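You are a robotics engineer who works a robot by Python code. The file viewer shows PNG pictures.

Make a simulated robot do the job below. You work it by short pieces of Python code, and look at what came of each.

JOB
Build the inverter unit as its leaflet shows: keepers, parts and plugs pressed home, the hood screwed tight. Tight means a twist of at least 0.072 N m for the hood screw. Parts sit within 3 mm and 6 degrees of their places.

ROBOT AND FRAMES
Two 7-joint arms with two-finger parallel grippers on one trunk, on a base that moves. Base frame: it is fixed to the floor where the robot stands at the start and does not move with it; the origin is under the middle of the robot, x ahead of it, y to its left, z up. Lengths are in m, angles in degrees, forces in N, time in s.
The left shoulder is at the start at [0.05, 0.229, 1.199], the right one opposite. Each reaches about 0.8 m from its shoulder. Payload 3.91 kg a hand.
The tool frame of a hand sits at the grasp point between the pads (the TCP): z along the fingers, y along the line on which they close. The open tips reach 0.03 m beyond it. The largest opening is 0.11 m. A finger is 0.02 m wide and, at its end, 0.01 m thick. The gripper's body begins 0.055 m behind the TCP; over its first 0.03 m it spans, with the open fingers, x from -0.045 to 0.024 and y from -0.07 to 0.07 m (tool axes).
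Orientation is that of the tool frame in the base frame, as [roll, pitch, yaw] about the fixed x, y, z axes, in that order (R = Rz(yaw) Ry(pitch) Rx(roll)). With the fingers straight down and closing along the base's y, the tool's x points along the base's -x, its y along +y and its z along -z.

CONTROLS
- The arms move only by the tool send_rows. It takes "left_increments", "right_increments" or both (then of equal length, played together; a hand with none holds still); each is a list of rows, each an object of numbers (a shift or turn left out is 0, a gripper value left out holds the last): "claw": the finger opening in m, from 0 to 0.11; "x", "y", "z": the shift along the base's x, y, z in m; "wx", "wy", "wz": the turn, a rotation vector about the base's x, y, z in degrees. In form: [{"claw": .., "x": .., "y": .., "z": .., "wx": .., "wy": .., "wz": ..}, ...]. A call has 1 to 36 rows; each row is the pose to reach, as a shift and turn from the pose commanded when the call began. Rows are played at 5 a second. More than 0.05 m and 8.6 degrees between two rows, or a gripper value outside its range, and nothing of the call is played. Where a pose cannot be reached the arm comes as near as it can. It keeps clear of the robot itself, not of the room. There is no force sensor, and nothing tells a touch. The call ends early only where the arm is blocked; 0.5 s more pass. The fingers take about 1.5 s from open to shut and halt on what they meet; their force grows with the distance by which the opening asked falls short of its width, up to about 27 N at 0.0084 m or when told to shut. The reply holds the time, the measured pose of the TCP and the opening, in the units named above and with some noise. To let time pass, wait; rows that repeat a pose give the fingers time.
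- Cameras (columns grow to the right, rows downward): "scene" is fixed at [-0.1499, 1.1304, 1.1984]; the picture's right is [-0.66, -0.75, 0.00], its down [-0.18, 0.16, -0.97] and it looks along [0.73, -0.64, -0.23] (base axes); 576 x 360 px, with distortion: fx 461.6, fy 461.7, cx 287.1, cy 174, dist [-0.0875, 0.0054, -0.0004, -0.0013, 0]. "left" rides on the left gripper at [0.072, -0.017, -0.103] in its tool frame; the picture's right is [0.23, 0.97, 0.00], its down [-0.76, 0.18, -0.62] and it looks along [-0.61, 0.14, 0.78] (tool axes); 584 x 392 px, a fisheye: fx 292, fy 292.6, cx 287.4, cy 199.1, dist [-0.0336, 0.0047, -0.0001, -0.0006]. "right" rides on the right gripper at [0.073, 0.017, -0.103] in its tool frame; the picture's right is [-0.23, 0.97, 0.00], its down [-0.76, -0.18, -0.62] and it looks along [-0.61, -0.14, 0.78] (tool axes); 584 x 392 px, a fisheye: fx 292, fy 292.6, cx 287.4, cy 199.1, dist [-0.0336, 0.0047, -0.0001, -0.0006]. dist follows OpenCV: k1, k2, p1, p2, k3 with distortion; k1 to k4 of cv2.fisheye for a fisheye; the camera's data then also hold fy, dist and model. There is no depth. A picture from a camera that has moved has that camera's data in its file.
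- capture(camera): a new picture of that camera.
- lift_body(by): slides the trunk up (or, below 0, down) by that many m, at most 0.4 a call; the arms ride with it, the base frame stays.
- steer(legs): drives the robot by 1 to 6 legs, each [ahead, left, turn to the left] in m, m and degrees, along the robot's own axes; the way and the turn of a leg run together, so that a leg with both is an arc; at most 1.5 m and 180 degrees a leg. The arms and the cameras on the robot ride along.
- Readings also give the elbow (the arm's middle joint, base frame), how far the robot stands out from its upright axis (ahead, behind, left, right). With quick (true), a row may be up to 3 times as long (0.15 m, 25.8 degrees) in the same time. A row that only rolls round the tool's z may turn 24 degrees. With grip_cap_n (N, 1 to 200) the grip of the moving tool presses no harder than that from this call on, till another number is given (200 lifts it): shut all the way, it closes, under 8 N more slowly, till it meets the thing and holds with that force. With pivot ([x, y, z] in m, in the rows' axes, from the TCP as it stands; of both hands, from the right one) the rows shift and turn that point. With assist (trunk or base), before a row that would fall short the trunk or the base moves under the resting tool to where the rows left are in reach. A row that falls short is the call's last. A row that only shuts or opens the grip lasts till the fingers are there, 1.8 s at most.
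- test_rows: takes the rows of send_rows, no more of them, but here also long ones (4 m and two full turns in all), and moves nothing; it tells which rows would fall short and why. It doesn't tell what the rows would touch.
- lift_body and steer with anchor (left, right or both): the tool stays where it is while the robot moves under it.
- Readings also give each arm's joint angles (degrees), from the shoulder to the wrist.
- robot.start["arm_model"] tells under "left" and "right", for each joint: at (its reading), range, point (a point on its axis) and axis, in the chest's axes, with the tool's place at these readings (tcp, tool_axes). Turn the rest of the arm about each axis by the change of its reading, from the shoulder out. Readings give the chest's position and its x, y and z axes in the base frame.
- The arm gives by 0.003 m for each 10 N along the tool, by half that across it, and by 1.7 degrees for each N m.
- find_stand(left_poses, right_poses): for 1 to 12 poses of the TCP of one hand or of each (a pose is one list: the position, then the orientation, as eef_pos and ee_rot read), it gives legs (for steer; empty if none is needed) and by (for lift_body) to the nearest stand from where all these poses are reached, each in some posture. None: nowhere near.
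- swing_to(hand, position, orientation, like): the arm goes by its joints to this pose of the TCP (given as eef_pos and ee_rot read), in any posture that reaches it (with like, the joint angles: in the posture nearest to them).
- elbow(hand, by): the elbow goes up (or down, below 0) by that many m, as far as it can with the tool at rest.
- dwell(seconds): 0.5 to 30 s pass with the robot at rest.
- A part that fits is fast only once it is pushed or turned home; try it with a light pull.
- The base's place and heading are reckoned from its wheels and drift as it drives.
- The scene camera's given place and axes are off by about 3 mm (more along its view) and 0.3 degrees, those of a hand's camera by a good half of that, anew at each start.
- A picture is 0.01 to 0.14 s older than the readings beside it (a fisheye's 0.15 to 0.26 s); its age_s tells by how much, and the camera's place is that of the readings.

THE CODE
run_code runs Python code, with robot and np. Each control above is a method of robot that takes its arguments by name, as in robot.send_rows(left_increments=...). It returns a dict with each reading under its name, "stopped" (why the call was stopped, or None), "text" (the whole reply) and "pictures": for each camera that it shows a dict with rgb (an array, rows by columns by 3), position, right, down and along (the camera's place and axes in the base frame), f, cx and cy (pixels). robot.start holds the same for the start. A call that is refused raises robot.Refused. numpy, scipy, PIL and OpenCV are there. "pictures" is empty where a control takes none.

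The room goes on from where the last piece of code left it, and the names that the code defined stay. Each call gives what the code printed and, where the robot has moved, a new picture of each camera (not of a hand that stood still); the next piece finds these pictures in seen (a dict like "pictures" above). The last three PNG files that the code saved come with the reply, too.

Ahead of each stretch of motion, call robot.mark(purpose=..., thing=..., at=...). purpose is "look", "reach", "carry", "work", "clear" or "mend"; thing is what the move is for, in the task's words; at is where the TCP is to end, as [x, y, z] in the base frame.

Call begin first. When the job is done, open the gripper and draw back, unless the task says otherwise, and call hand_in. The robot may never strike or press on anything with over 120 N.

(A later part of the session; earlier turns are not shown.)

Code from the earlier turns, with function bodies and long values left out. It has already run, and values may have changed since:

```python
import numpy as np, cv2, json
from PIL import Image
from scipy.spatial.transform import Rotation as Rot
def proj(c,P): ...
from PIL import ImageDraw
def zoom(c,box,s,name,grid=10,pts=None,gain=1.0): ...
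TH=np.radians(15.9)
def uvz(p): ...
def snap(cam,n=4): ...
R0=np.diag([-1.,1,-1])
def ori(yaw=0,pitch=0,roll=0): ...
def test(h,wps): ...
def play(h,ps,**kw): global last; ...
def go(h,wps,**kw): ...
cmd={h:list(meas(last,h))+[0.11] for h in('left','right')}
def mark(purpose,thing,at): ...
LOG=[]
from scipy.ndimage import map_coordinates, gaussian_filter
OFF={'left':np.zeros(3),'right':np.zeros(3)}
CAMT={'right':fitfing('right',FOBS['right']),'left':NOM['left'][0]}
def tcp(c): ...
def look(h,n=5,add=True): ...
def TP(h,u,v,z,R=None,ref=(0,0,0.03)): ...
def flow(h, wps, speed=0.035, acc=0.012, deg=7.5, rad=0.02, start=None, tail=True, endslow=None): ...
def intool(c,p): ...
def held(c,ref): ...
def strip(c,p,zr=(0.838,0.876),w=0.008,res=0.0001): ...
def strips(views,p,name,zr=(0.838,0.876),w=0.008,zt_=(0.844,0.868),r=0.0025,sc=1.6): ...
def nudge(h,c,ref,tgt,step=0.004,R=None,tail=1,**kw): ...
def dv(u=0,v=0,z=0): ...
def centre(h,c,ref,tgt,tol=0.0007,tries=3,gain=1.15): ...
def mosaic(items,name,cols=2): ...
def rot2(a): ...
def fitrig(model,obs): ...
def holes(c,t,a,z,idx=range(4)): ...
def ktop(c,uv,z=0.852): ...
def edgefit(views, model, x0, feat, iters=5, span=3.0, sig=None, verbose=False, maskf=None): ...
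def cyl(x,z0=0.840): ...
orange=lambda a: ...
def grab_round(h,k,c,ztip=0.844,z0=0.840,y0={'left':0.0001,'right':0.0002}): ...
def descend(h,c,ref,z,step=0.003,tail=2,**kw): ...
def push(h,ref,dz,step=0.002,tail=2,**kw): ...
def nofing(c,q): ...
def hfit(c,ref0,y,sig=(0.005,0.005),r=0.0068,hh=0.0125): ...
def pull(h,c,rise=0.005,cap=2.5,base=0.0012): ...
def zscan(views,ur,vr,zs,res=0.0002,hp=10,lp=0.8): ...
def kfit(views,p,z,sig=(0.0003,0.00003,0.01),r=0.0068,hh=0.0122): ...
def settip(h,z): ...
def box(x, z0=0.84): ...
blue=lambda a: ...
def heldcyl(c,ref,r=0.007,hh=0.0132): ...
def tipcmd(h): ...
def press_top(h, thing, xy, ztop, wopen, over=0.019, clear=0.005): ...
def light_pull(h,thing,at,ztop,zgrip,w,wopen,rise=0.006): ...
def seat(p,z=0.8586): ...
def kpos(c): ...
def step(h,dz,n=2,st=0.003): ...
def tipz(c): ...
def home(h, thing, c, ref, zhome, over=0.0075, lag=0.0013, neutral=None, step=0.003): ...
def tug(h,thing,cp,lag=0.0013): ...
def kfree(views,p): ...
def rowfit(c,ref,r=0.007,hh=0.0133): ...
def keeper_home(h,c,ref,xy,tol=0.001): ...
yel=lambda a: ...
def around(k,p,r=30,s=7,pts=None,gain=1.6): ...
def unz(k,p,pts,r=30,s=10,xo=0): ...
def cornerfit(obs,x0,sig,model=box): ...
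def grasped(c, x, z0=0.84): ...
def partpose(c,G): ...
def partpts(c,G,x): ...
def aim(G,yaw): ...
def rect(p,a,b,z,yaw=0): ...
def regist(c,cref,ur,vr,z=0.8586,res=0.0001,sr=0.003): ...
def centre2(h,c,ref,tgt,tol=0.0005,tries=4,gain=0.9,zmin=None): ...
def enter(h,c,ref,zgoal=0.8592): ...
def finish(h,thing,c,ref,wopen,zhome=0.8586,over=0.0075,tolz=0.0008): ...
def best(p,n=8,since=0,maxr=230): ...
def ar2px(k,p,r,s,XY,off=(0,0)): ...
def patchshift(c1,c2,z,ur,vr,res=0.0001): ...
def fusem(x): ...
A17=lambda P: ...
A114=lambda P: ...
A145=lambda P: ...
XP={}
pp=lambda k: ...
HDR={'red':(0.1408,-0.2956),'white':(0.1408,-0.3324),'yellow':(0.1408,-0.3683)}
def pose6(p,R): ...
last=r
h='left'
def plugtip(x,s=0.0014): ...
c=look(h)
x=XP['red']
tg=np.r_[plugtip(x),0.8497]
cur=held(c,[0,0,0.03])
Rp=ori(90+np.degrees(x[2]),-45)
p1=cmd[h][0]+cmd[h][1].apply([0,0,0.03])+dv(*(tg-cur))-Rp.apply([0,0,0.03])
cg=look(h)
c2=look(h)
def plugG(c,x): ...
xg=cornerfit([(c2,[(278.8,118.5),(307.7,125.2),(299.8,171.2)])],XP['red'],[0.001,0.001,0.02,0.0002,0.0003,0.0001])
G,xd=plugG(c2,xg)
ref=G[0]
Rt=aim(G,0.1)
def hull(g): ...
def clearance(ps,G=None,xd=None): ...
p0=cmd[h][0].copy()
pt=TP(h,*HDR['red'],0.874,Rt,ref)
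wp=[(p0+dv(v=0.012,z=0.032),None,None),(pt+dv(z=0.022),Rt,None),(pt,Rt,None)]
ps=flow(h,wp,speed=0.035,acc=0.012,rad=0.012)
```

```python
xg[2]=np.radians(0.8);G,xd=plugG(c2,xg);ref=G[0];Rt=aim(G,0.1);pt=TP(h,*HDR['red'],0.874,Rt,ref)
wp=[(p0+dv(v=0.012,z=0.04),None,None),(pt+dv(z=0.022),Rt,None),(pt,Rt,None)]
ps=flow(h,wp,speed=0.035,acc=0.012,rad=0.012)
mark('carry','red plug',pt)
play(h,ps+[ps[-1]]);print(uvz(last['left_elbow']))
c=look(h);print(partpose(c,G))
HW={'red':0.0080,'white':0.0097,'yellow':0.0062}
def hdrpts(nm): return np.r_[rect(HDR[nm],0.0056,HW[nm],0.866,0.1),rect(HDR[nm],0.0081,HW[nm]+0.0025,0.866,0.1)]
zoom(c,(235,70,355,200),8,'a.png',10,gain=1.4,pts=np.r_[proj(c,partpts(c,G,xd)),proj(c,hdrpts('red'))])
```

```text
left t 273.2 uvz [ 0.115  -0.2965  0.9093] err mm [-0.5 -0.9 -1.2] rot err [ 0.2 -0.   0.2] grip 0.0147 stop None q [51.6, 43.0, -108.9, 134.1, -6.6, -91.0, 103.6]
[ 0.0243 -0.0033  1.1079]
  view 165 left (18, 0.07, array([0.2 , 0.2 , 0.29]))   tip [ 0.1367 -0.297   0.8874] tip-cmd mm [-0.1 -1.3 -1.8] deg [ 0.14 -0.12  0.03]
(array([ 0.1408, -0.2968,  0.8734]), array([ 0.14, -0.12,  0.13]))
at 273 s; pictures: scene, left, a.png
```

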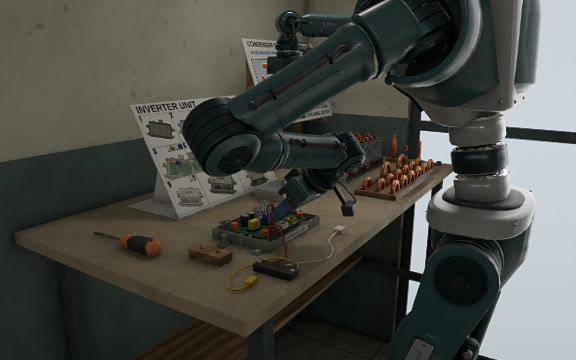

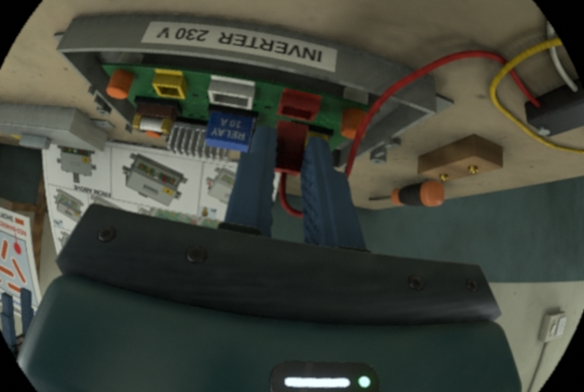

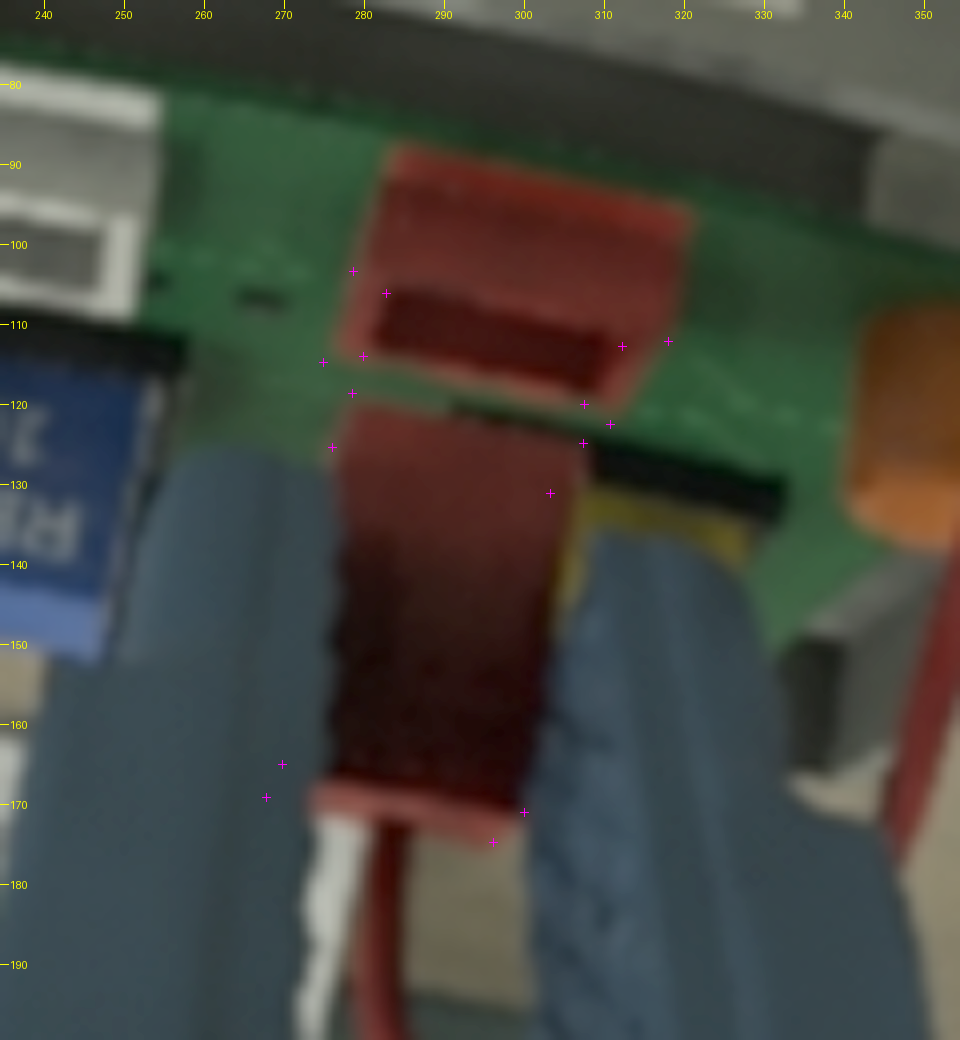

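```python
HDR['red']=(0.1408,-0.2960)
mark('carry','red plug',TP(h,*HDR['red'],0.859,None,ref))
c,e=centre2(h,c,ref,(*HDR['red'],0.8678),tol=0.0006,tries=3);print(partpose(c,G))
zoom(c,(235,70,355,200),8,'a.png',10,gain=1.4,pts=np.r_[proj(c,partpts(c,G,xd)),proj(c,hdrpts('red'))])
```

```text
left t 274.1 uvz [ 0.1164 -0.2945  0.9047] err mm [ 0.9  0.3 -0.2] rot err [ 0.2 -0.   0.2] grip 0.0147 stop None q [51.2, 43.2, -109.1, 133.3, -7.2, -90.2, 103.9]
  view 166 left (16, 0.12, array([0.19, 0.2 , 0.3 ]))   tip [ 0.1372 -0.2955  0.883 ] tip-cmd mm [ 0.5 -0.6 -0.7] deg [ 0.15 -0.2   0.08]
   miss mm [0.5 0.7 1.1]
left t 274.8 uvz [ 0.1137 -0.2963  0.9043] err mm [-1.4 -0.9 -0.6] rot err [ 0.2 -0.   0.2] grip 0.0147 stop None q [51.1, 43.1, -109.1, 133.4, -7.3, -90.4, 103.9]
  view 167 left (20, 0.17, array([0.14, 0.19, 0.23]))   tip [ 0.1364 -0.2961  0.8829] tip-cmd mm [ 0.1 -0.6 -0.8] deg [ 0.16 -0.14  0.1 ]
   miss mm [-0.4  0.   1.1]
(array([ 0.1404, -0.296 ,  0.8689]), array([ 0.16, -0.14,  0.2 ]))
at 275 s; pictures: scene, left, a.png
```

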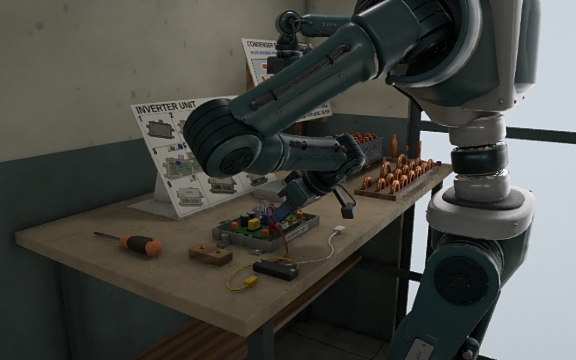

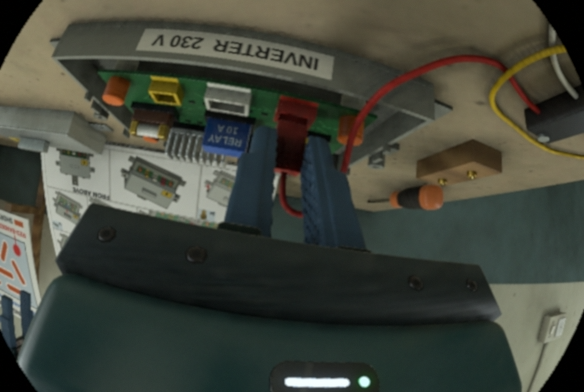

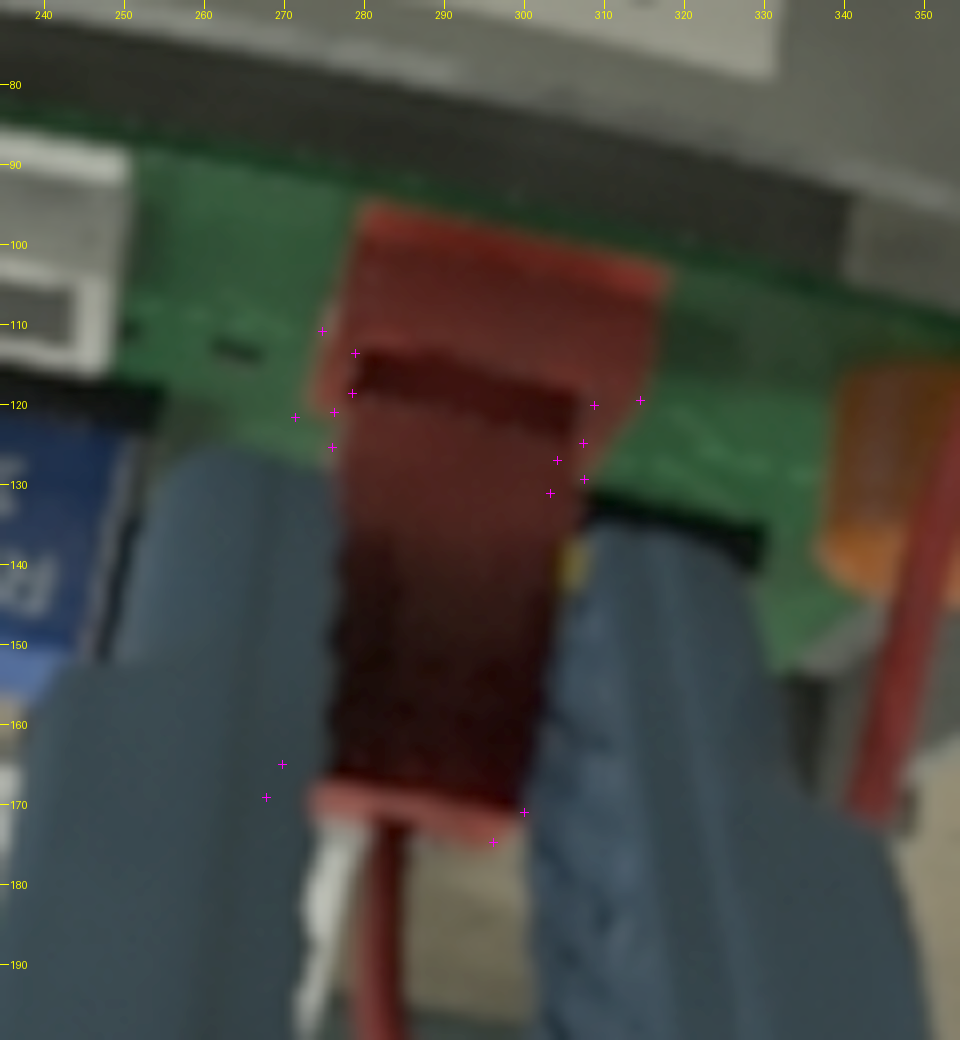

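```python
c=enter(h,c,ref,0.8608);print(partpose(c,G))
zoom(c,(235,70,355,200),8,'a.png',10,gain=1.4,pts=np.r_[proj(c,partpts(c,G,xd)),proj(c,hdrpts('red'))])
```

```text
left t 276.5 uvz [ 0.1146 -0.2966  0.9001] err mm [-0.5 -1.2  3.3] rot err [ 0.1 -1.   0.1] grip 0.0147 stop None q [50.2, 42.9, -109.5, 132.6, -9.1, -89.9, 104.5]
  view 168 left (17, 0.2, array([0.17, 0.24, 0.23]))   tip [ 0.1358 -0.2972  0.8788] tip-cmd mm [-0.5 -1.7  3.2] deg [-0.15 -0.96  0.04]
   entered to [ 0.1401 -0.2971  0.8648]
(array([ 0.1401, -0.2971,  0.8648]), array([-0.15, -0.96,  0.14]))
at 277 s; pictures: scene, left, a.png
```

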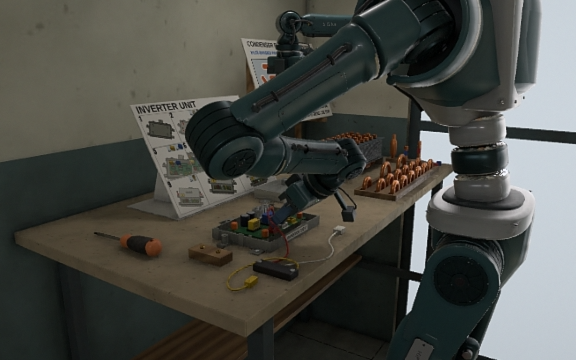

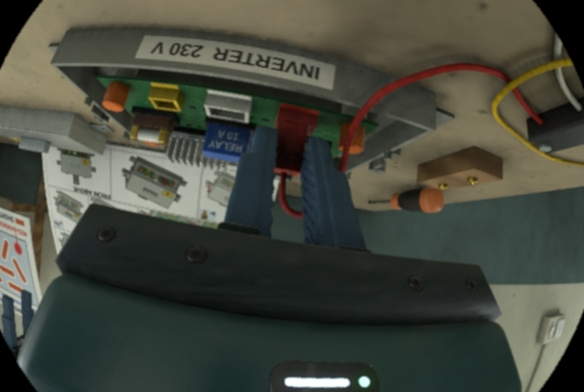

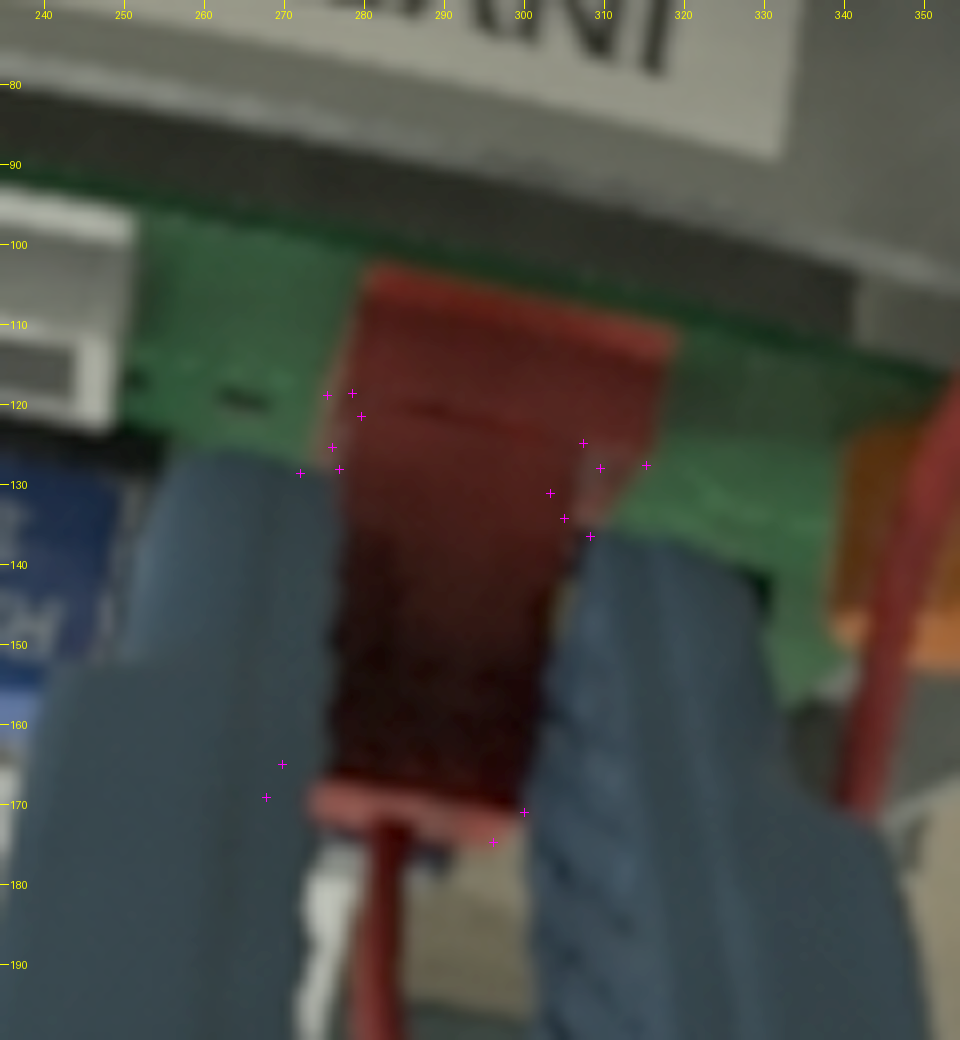

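```python
mark('carry','red plug',cmd[h][0]+dv(0.0016,0.0007,0.0))
pb=cmd[h][0].copy()
go(h,[(pb+dv(0,0,0.0052),None,None,0.006),(pb+dv(0.0015,0.0005,0.0052),None,None),(pb+dv(0.0015,0.0005,0.0008),None,None,0.0015),(None,None,None),(None,None,None)])
c=look(h);print(partpose(c,G))
zoom(c,(235,70,355,200),8,'a.png',10,gain=1.8,pts=np.r_[proj(c,partpts(c,G,xd)),proj(c,hdrpts('red'))])
```

```text
left t 278.0 uvz [ 0.1155 -0.2951  0.8985] err mm [-1.1 -0.2  0.9] rot err [ 0.4 -0.4  0.1] grip 0.0147 stop None q [51.0, 42.7, -110.0, 132.3, -7.9, -90.0, 104.7]
  view 169 left (18, 0.11, array([0.13, 0.23, 0.19]))   tip [ 0.1365 -0.2956  0.8779] tip-cmd mm [-1.3 -0.6  1.5] deg [ 0.27 -0.43  0.25]
(array([ 0.1406, -0.2954,  0.8638]), array([ 0.27, -0.43,  0.35]))
at 278 s; pictures: scene, a.png
```

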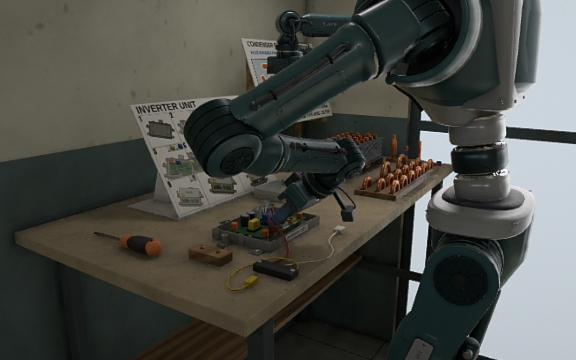

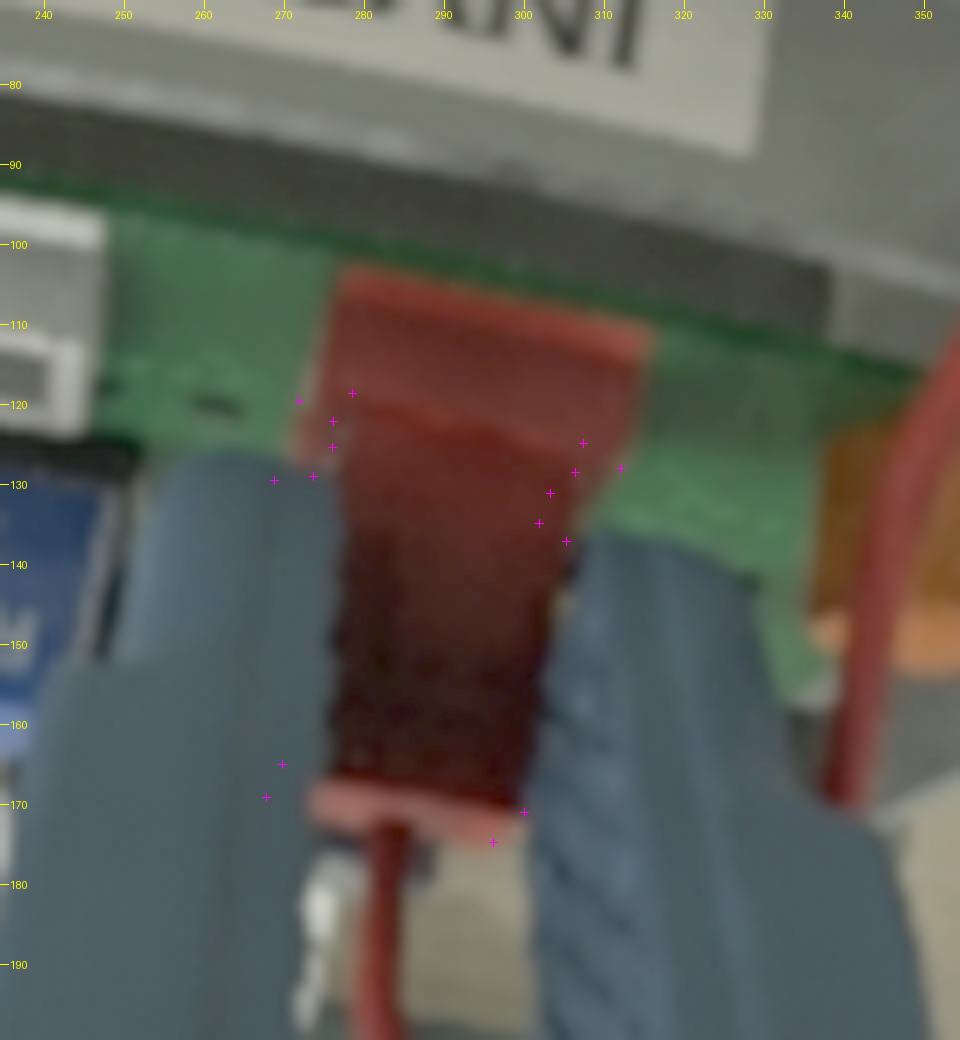

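```python
cN=snap('left',16)
def prof(img,x0,x1,y0,y1,slope=0.22,xc=293):
    ys=np.arange(y0,y1,0.25);xs_=np.arange(x0,x1,0.5)
    return ys,np.array([[map_coordinates(img[...,k].astype(float),[y+slope*(xs_-xc),xs_],order=3).mean() for k in range(3)] for y in ys])
import matplotlib;matplotlib.use('Agg');import matplotlib.pyplot as plt
fig,ax=plt.subplots(figsize=(12,7))
for k,n in[(LOG[165],'165'),(LOG[167],'167'),(LOG[168],'168'),(cN,'now')]:
    ys,p=prof(k['rgb'],286,300,85,135);ax.plot(ys,p[:,0]+p[:,1],label=n)
ax.legend();ax.set_xticks(range(85,135,2));ax.grid();fig.savefig('b.png');plt.close(fig)
def st(k,name): 
    a=k['rgb'][95:140,260:325].astype(float);a=(a-10)/(130-10);a=(np.clip(a,0,1)**0.8*255).astype(np.uint8);return zoom(a,(0,0,65,45),10,name,0)
mosaic([st(LOG[167],'x.tmp.bmp'),st(LOG[168],'x.tmp.bmp'),st(cN,'x.tmp.bmp'),st(LOG[165],'x.tmp.bmp')],'a.png',2)
```

```text
Traceback (most recent call last):
  File "code150", line 5, in <module>
    import matplotlib;matplotlib.use('Agg');import matplotlib.pyplot as plt
    ^^^^^^^^^^^^^^^^^
ModuleNotFoundError: No module named 'matplotlib'
at 278 s; pictures: none, as the robot has not moved
```

```python
def plot(curves,name,size=(1200,600),xt=2):
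    im=Image.new('RGB',size,'white');d=ImageDraw.Draw(im);X=np.concatenate([c[0] for c in curves]);Y=np.concatenate([c[1] for c in curves])
    fx=lambda x:20+(x-X.min())/(np.ptp(X))*(size[0]-40);fy=lambda y:size[1]-25-(y-Y.min())/np.ptp(Y)*(size[1]-45)
    for t in np.arange(np.ceil(X.min()/xt)*xt,X.max(),xt): d.line([fx(t),0,fx(t),size[1]-20],fill=(220,220,220));d.text((fx(t)-8,size[1]-15),'%g'%round(t,5),fill='black')
    for i,(x,y,n) in enumerate(curves):
        col=['red','blue','green','black','orange','purple'][i%6];d.line([(fx(a),fy(b)) for a,b in zip(x,y)],fill=col,width=2);d.text((30,10+12*i),n,fill=col)
    im.save(name)
cv=[]
for k,n in[(LOG[165],'165'),(LOG[167],'167'),(LOG[168],'168'),(cN,'now')]:
    ys,p=prof(k['rgb'],286,300,85,135);cv.append((ys,p[:,0]+p[:,1],n))
plot(cv,'b.png')
def st(k,name): 
    a=k['rgb'][95:140,260:325].astype(float);a=(a-10)/(130-10);a=(np.clip(a,0,1)**0.8*255).astype(np.uint8);return zoom(a,(0,0,65,45),10,name,0)
mosaic([st(LOG[167],'x.tmp.bmp'),st(LOG[168],'x.tmp.bmp'),st(cN,'x.tmp.bmp'),st(LOG[165],'x.tmp.bmp')],'a.png',2)
```

```text
at 278 s; pictures: b.png, a.png
```

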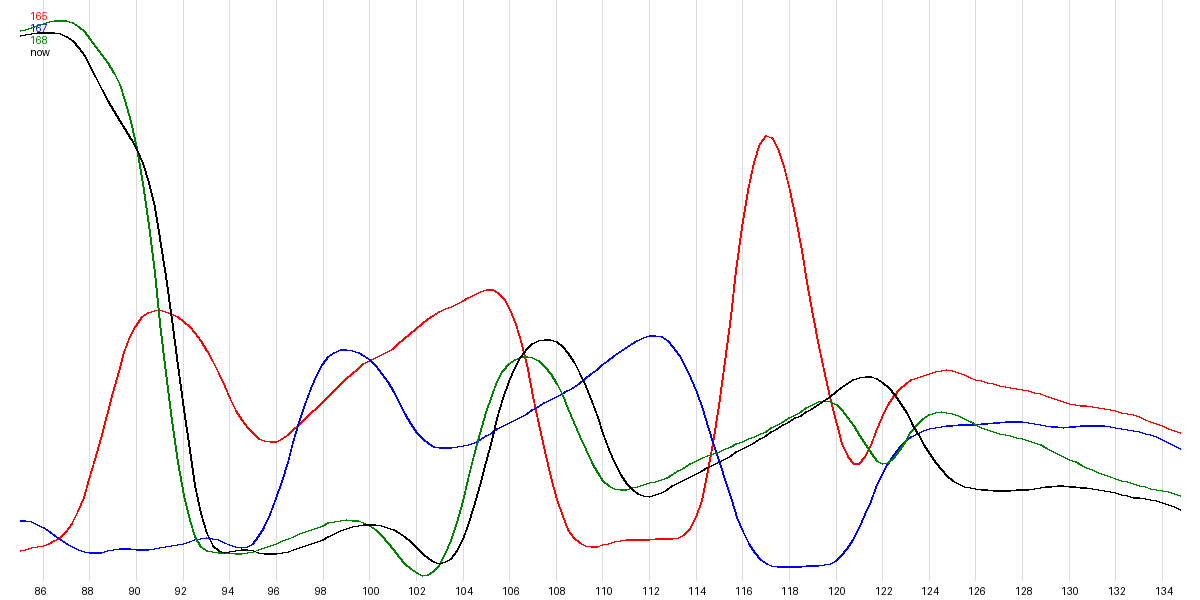

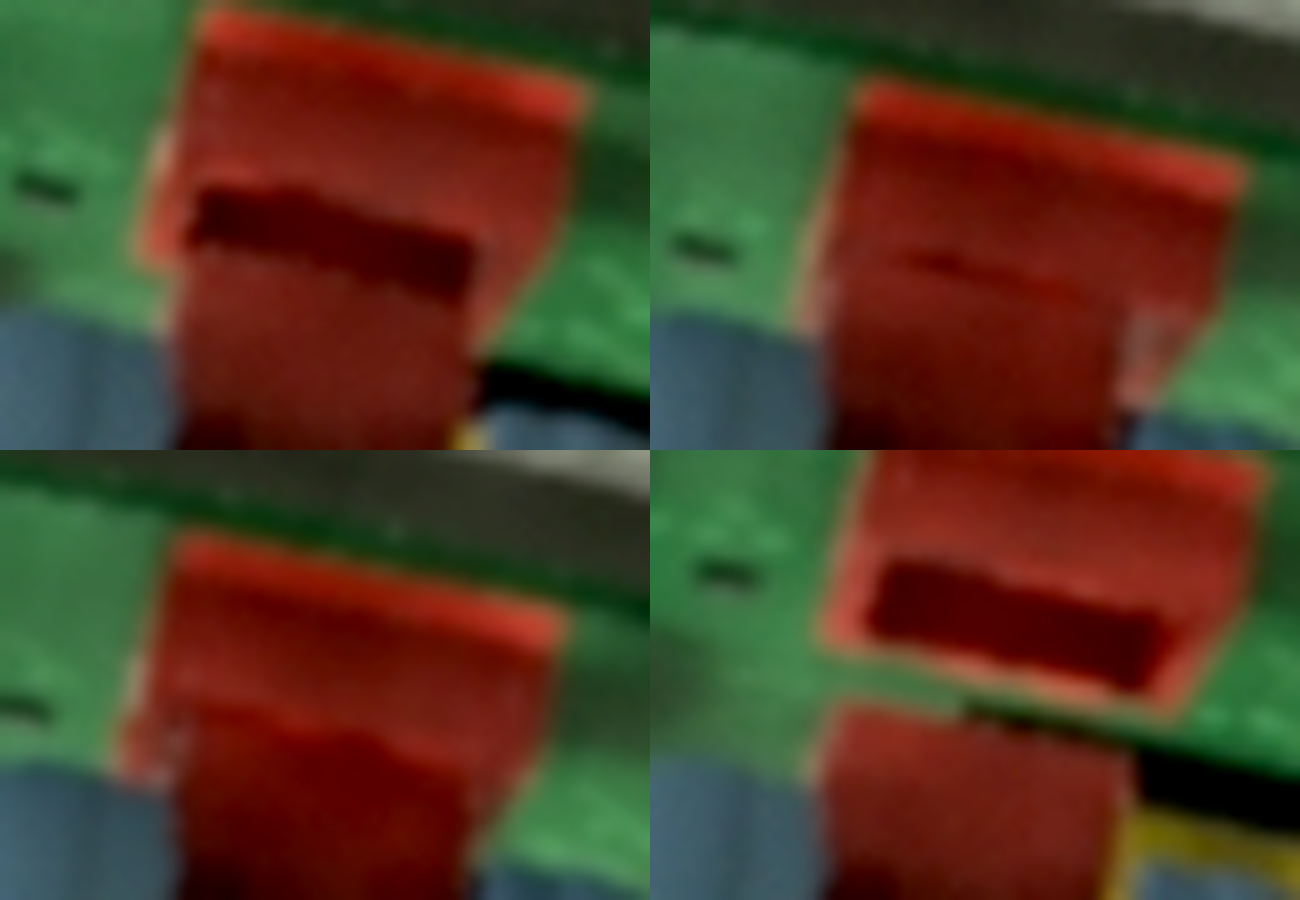

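```python
mark('work','red plug',cmd[h][0]+dv(-0.0008,-0.0002,-0.005))
go(h,[(cmd[h][0]+dv(-0.0008,-0.0002,-0.005),None,None,0.0018),(None,None,None),(None,None,None)])
c=look(h);print(partpose(c,G))
zoom(c,(235,70,355,200),8,'a.png',10,gain=1.8,pts=np.r_[proj(c,partpts(c,G,xd)),proj(c,hdrpts('red'))])
```

```text
left t 279.1 uvz [ 0.1158 -0.2947  0.8952] err mm [0.  0.4 2.6] rot err [ 0.4 -0.8  0. ] grip 0.0147 stop None q [50.5, 42.7, -110.2, 131.8, -9.1, -89.6, 104.9]
  view 170 left (17, 0.14, array([0.13, 0.19, 0.18]))   tip [ 0.1365 -0.2957  0.8753] tip-cmd mm [-0.5 -0.4  3.9] deg [ 0.24 -0.96  0.14]
(array([ 0.1408, -0.2955,  0.8613]), array([ 0.24, -0.96,  0.24]))
at 279 s; pictures: scene, a.png
```

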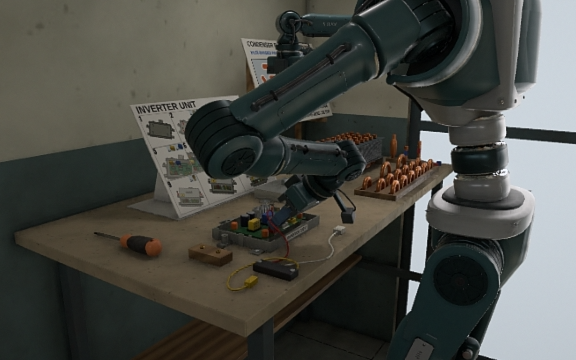

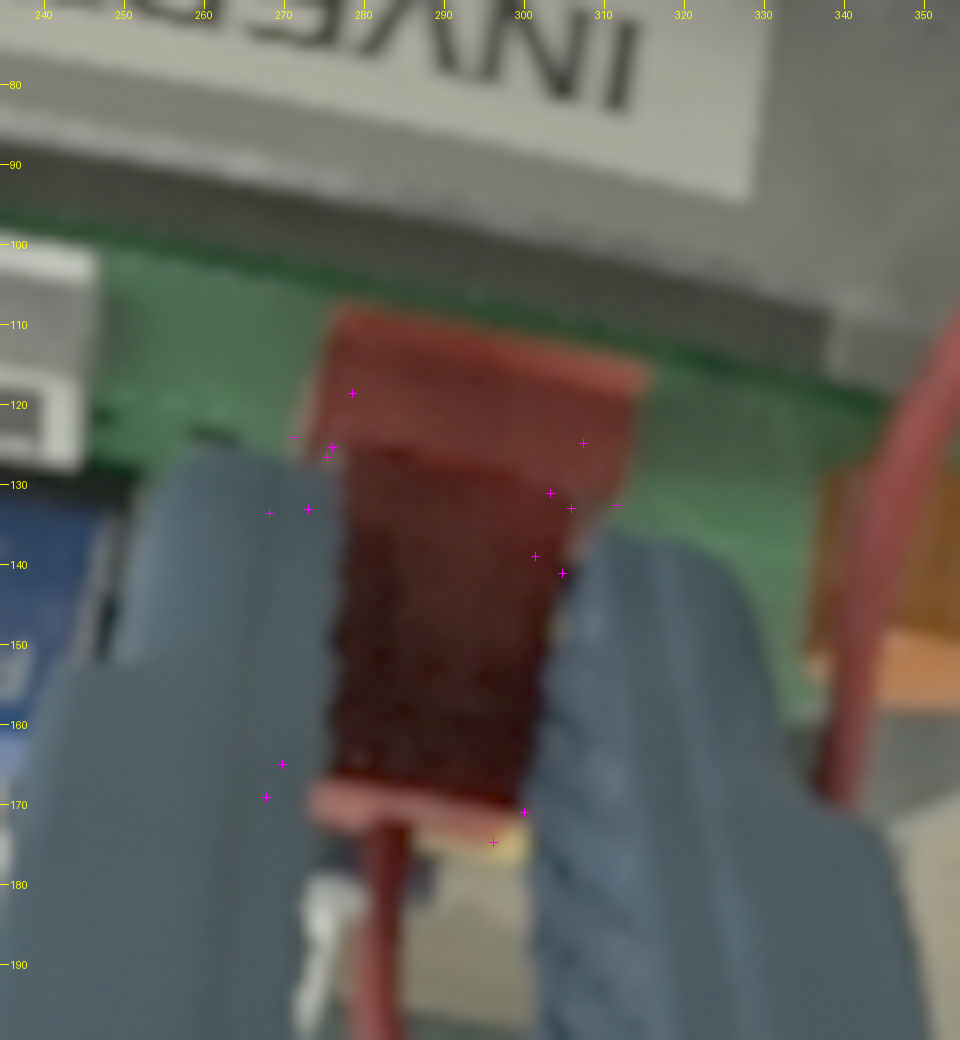

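```python
mark('work','red plug',cmd[h][0]+dv(0,0,-0.007))
go(h,[(cmd[h][0]+dv(0,0,-0.007),None,None,0.0024),(None,None,None),(None,None,None)])
cp=look(h);print(partpose(cp,G))
zoom(cp,(235,70,355,200),8,'a.png',10,gain=1.8,pts=np.r_[proj(cp,partpts(cp,G,xd)),proj(cp,hdrpts('red'))])
```

```text
left t 280.2 uvz [ 0.1144 -0.295   0.8921] err mm [-1.4  0.1  6.5] rot err [ 0.5 -1.4  0.2] grip 0.0147 stop None q [49.8, 42.6, -110.4, 130.9, -10.4, -89.1, 105.3]
  view 171 left (13, 0.14, array([0.14, 0.16, 0.18]))   tip [ 0.1367 -0.2956  0.8716] tip-cmd mm [-0.3 -0.4  7.2] deg [ 0.12 -1.44  0.1 ]
(array([ 0.1411, -0.2955,  0.8576]), array([ 0.12, -1.44,  0.2 ]))
at 280 s; pictures: scene, left, a.png
```

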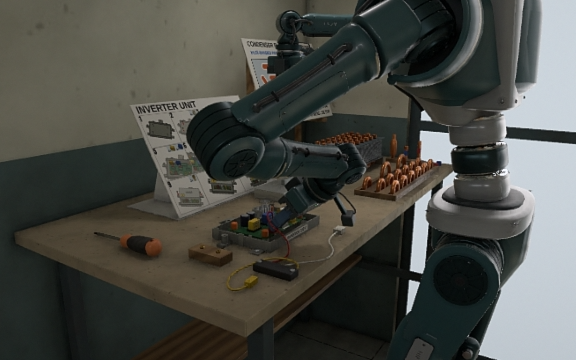

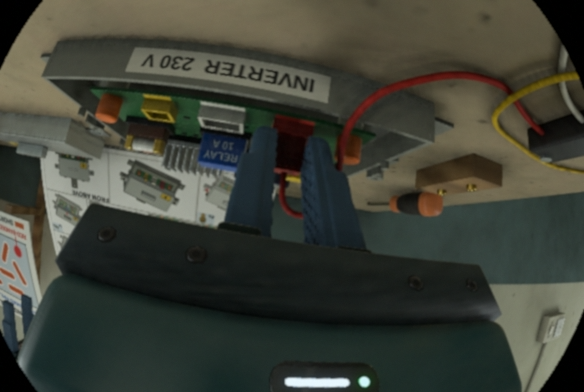

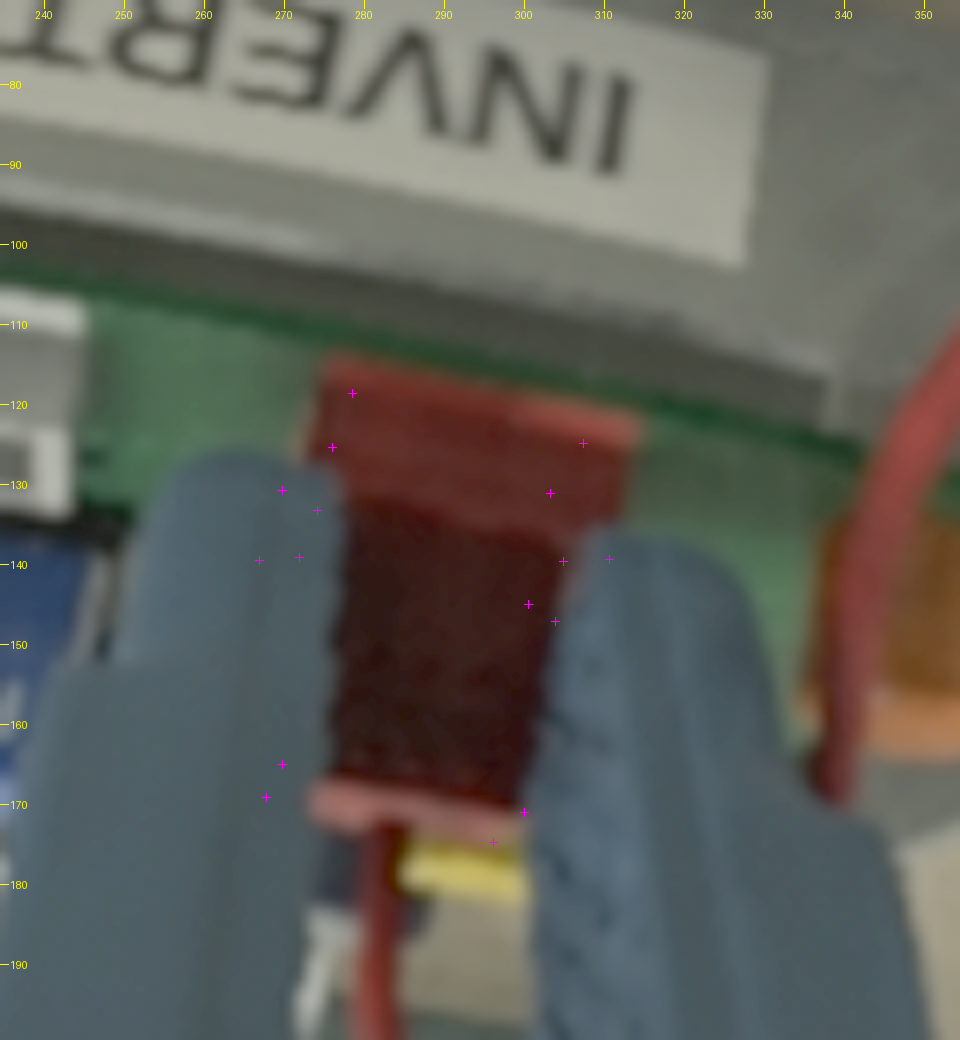

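```python
go(h,[(cmd[h][0]+dv(0,0,-0.005),None,None,0.0025),(None,None,None),(None,None,None)])
cp=look(h);print(partpose(cp,G))
zoom(cp,(235,70,355,200),8,'a.png',10,gain=1.8,pts=np.r_[proj(cp,partpts(cp,G,xd)),proj(cp,hdrpts('red'))])
def edges(k,x0=286,x1=300,y0=95,y1=185):
    ys,p=prof(k['rgb'],x0,x1,y0,y1);return ys,p[:,0]+p[:,1]
plot([(*edges(LOG[i]),str(i)) for i in (167,170,171,172)],'b.png',xt=5)
```

```text
left t 281.1 uvz [ 0.1154 -0.2955  0.891 ] err mm [-0.4 -0.4 10.4] rot err [ 0.7 -2.2  0.5] grip 0.0147 stop None q [49.3, 42.3, -110.5, 130.5, -11.7, -89.5, 105.6]
  view 172 left (10, 0.15, array([0.16, 0.17, 0.23]))   tip [ 0.1369 -0.2959  0.8713] tip-cmd mm [-0.1 -0.6 11.9] deg [ 0.12 -2.28  0.28]
(array([ 0.1415, -0.2957,  0.8574]), array([ 0.11, -2.28,  0.38]))
at 281 s; pictures: scene, a.png, b.png
```

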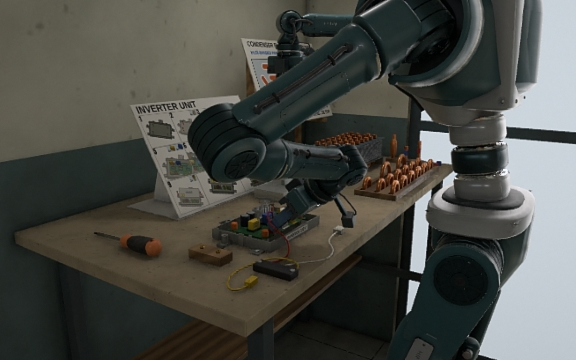

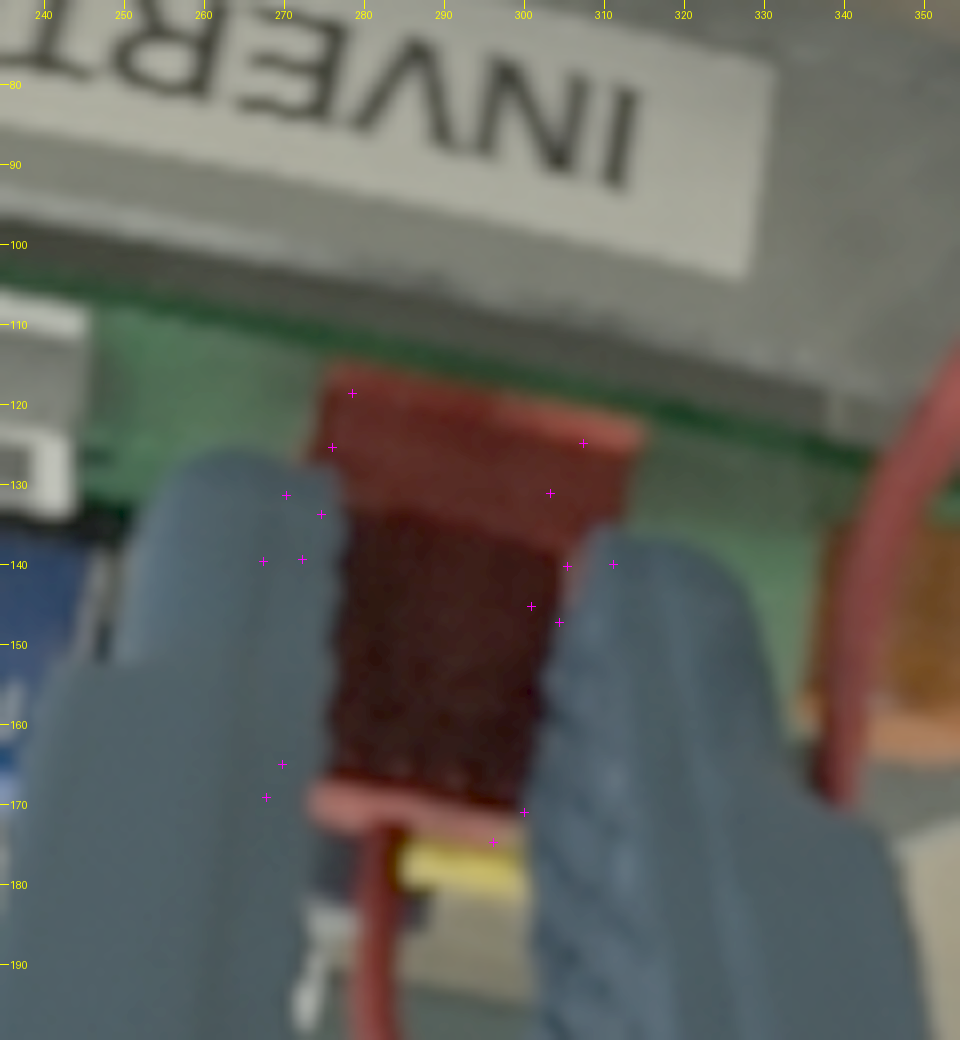

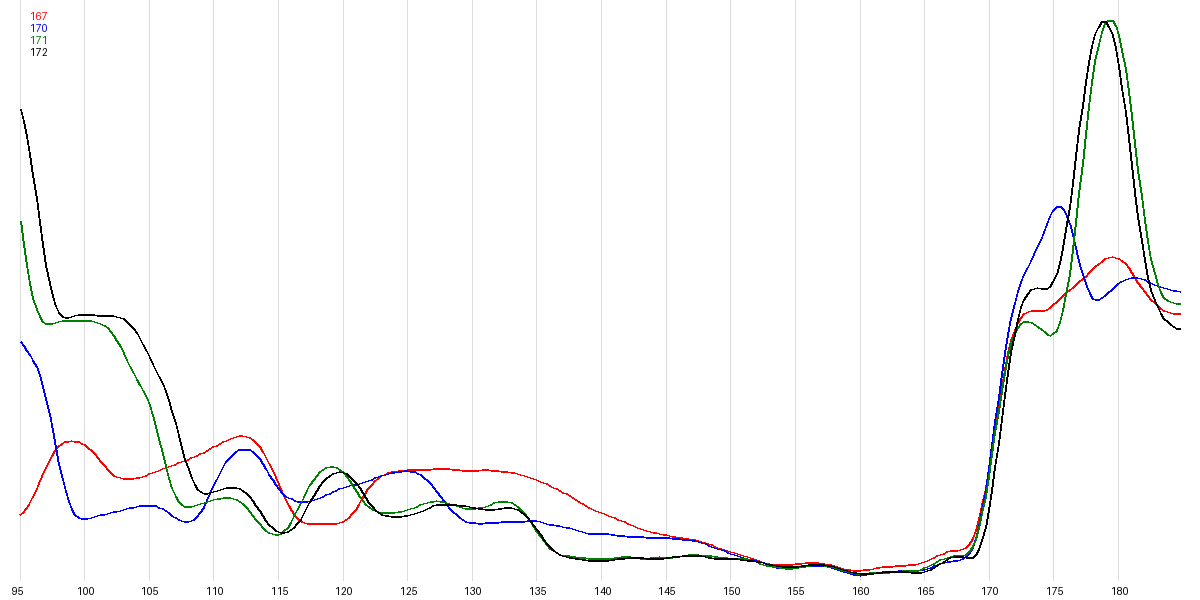

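```python
def rimy(k,y0=125,y1=145):
    ys,p=edges(k,286,300,y0,y1);g=np.gradient(p);return ys[g.argmin()]
ct,r=tug(h,'red plug',cp,lag=0.0026);print(partpose(ct,G),rimy(cp),rimy(ct))
zoom(ct,(235,70,355,200),8,'a.png',10,gain=1.8,pts=np.r_[proj(ct,partpts(ct,G,xd)),proj(ct,hdrpts('red'))])
plot([(*edges(LOG[i]),str(i)) for i in (171,172,173)],'b.png',xt=5)
```

```text
left t 282.8 uvz [ 0.1151 -0.2938  0.8934] err mm [-0.7  1.3 -2. ] rot err [-0.   0.  -0.2] grip 0.0147 stop None q [51.3, 42.9, -110.5, 131.7, -7.8, -88.6, 105.0]
  view 173 left (18, 0.17, array([0.13, 0.17, 0.18]))   tip [ 0.1374 -0.2957  0.8723] tip-cmd mm [ 0.4 -0.5 -1.9] deg [ 0.02  0.05 -0.15]
   tug: hand rose mm 0.96
(array([ 0.1415, -0.2956,  0.8582]), array([ 0.02,  0.05, -0.05])) 135.0 134.0
at 283 s; pictures: scene, a.png, b.png
```

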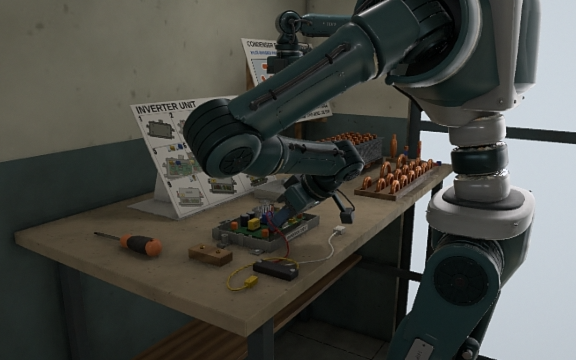

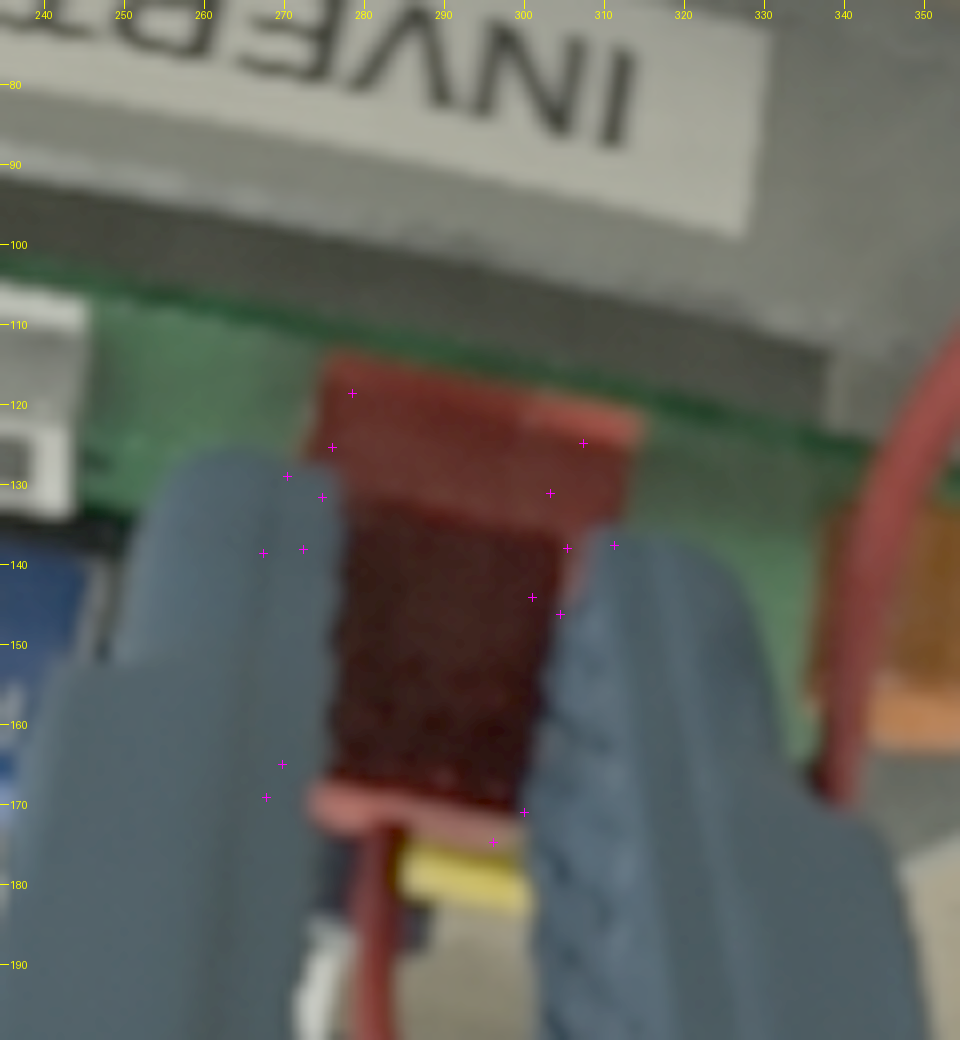

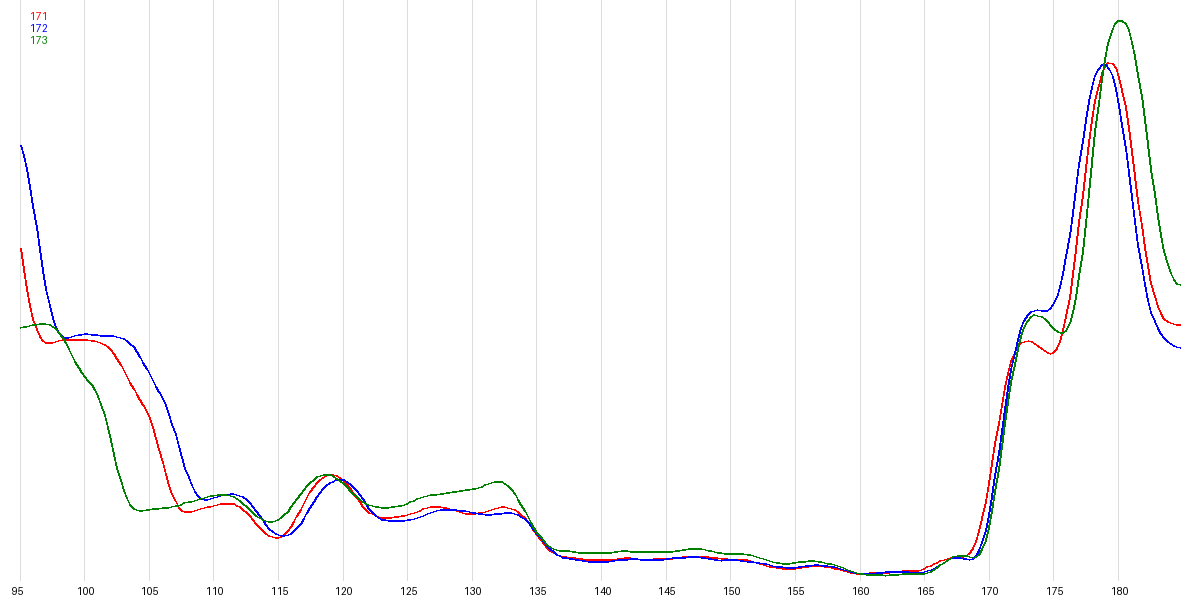

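```python
mark('clear','red plug',cmd[h][0])
go(h,[(None,None,0.022)]);cr=look(h);print('   sprang mm',round((tipz(cr)-tipz(ct))*1000,2))
zoom(cr,(235,70,355,200),8,'a.png',10,gain=1.8,pts=proj(cr,partpts(ct,G,xd)))
plot([(*edges(LOG[i]),str(i)) for i in (173,174)],'b.png',xt=5)
s=snap('scene',8);zoom(s,(215,180,365,300),7,'c.png',10,gain=1.6)
```

```text
left t 283.4 uvz [ 0.1166 -0.2949  0.8952] err mm [ 0.8  0.2 -0.2] rot err [-0.   0.  -0.2] grip 0.0217 stop None q [51.4, 43.0, -110.3, 131.9, -7.7, -88.6, 104.9]
  view 174 left (13, 0.12, array([0.16, 0.18, 0.23]))   tip [ 0.1376 -0.2958  0.8739] tip-cmd mm [ 0.6 -0.6 -0.3] deg [-0.06 -0.   -0.21]
   sprang mm 1.62
at 283 s; pictures: scene, left, a.png, b.png, c.png
```

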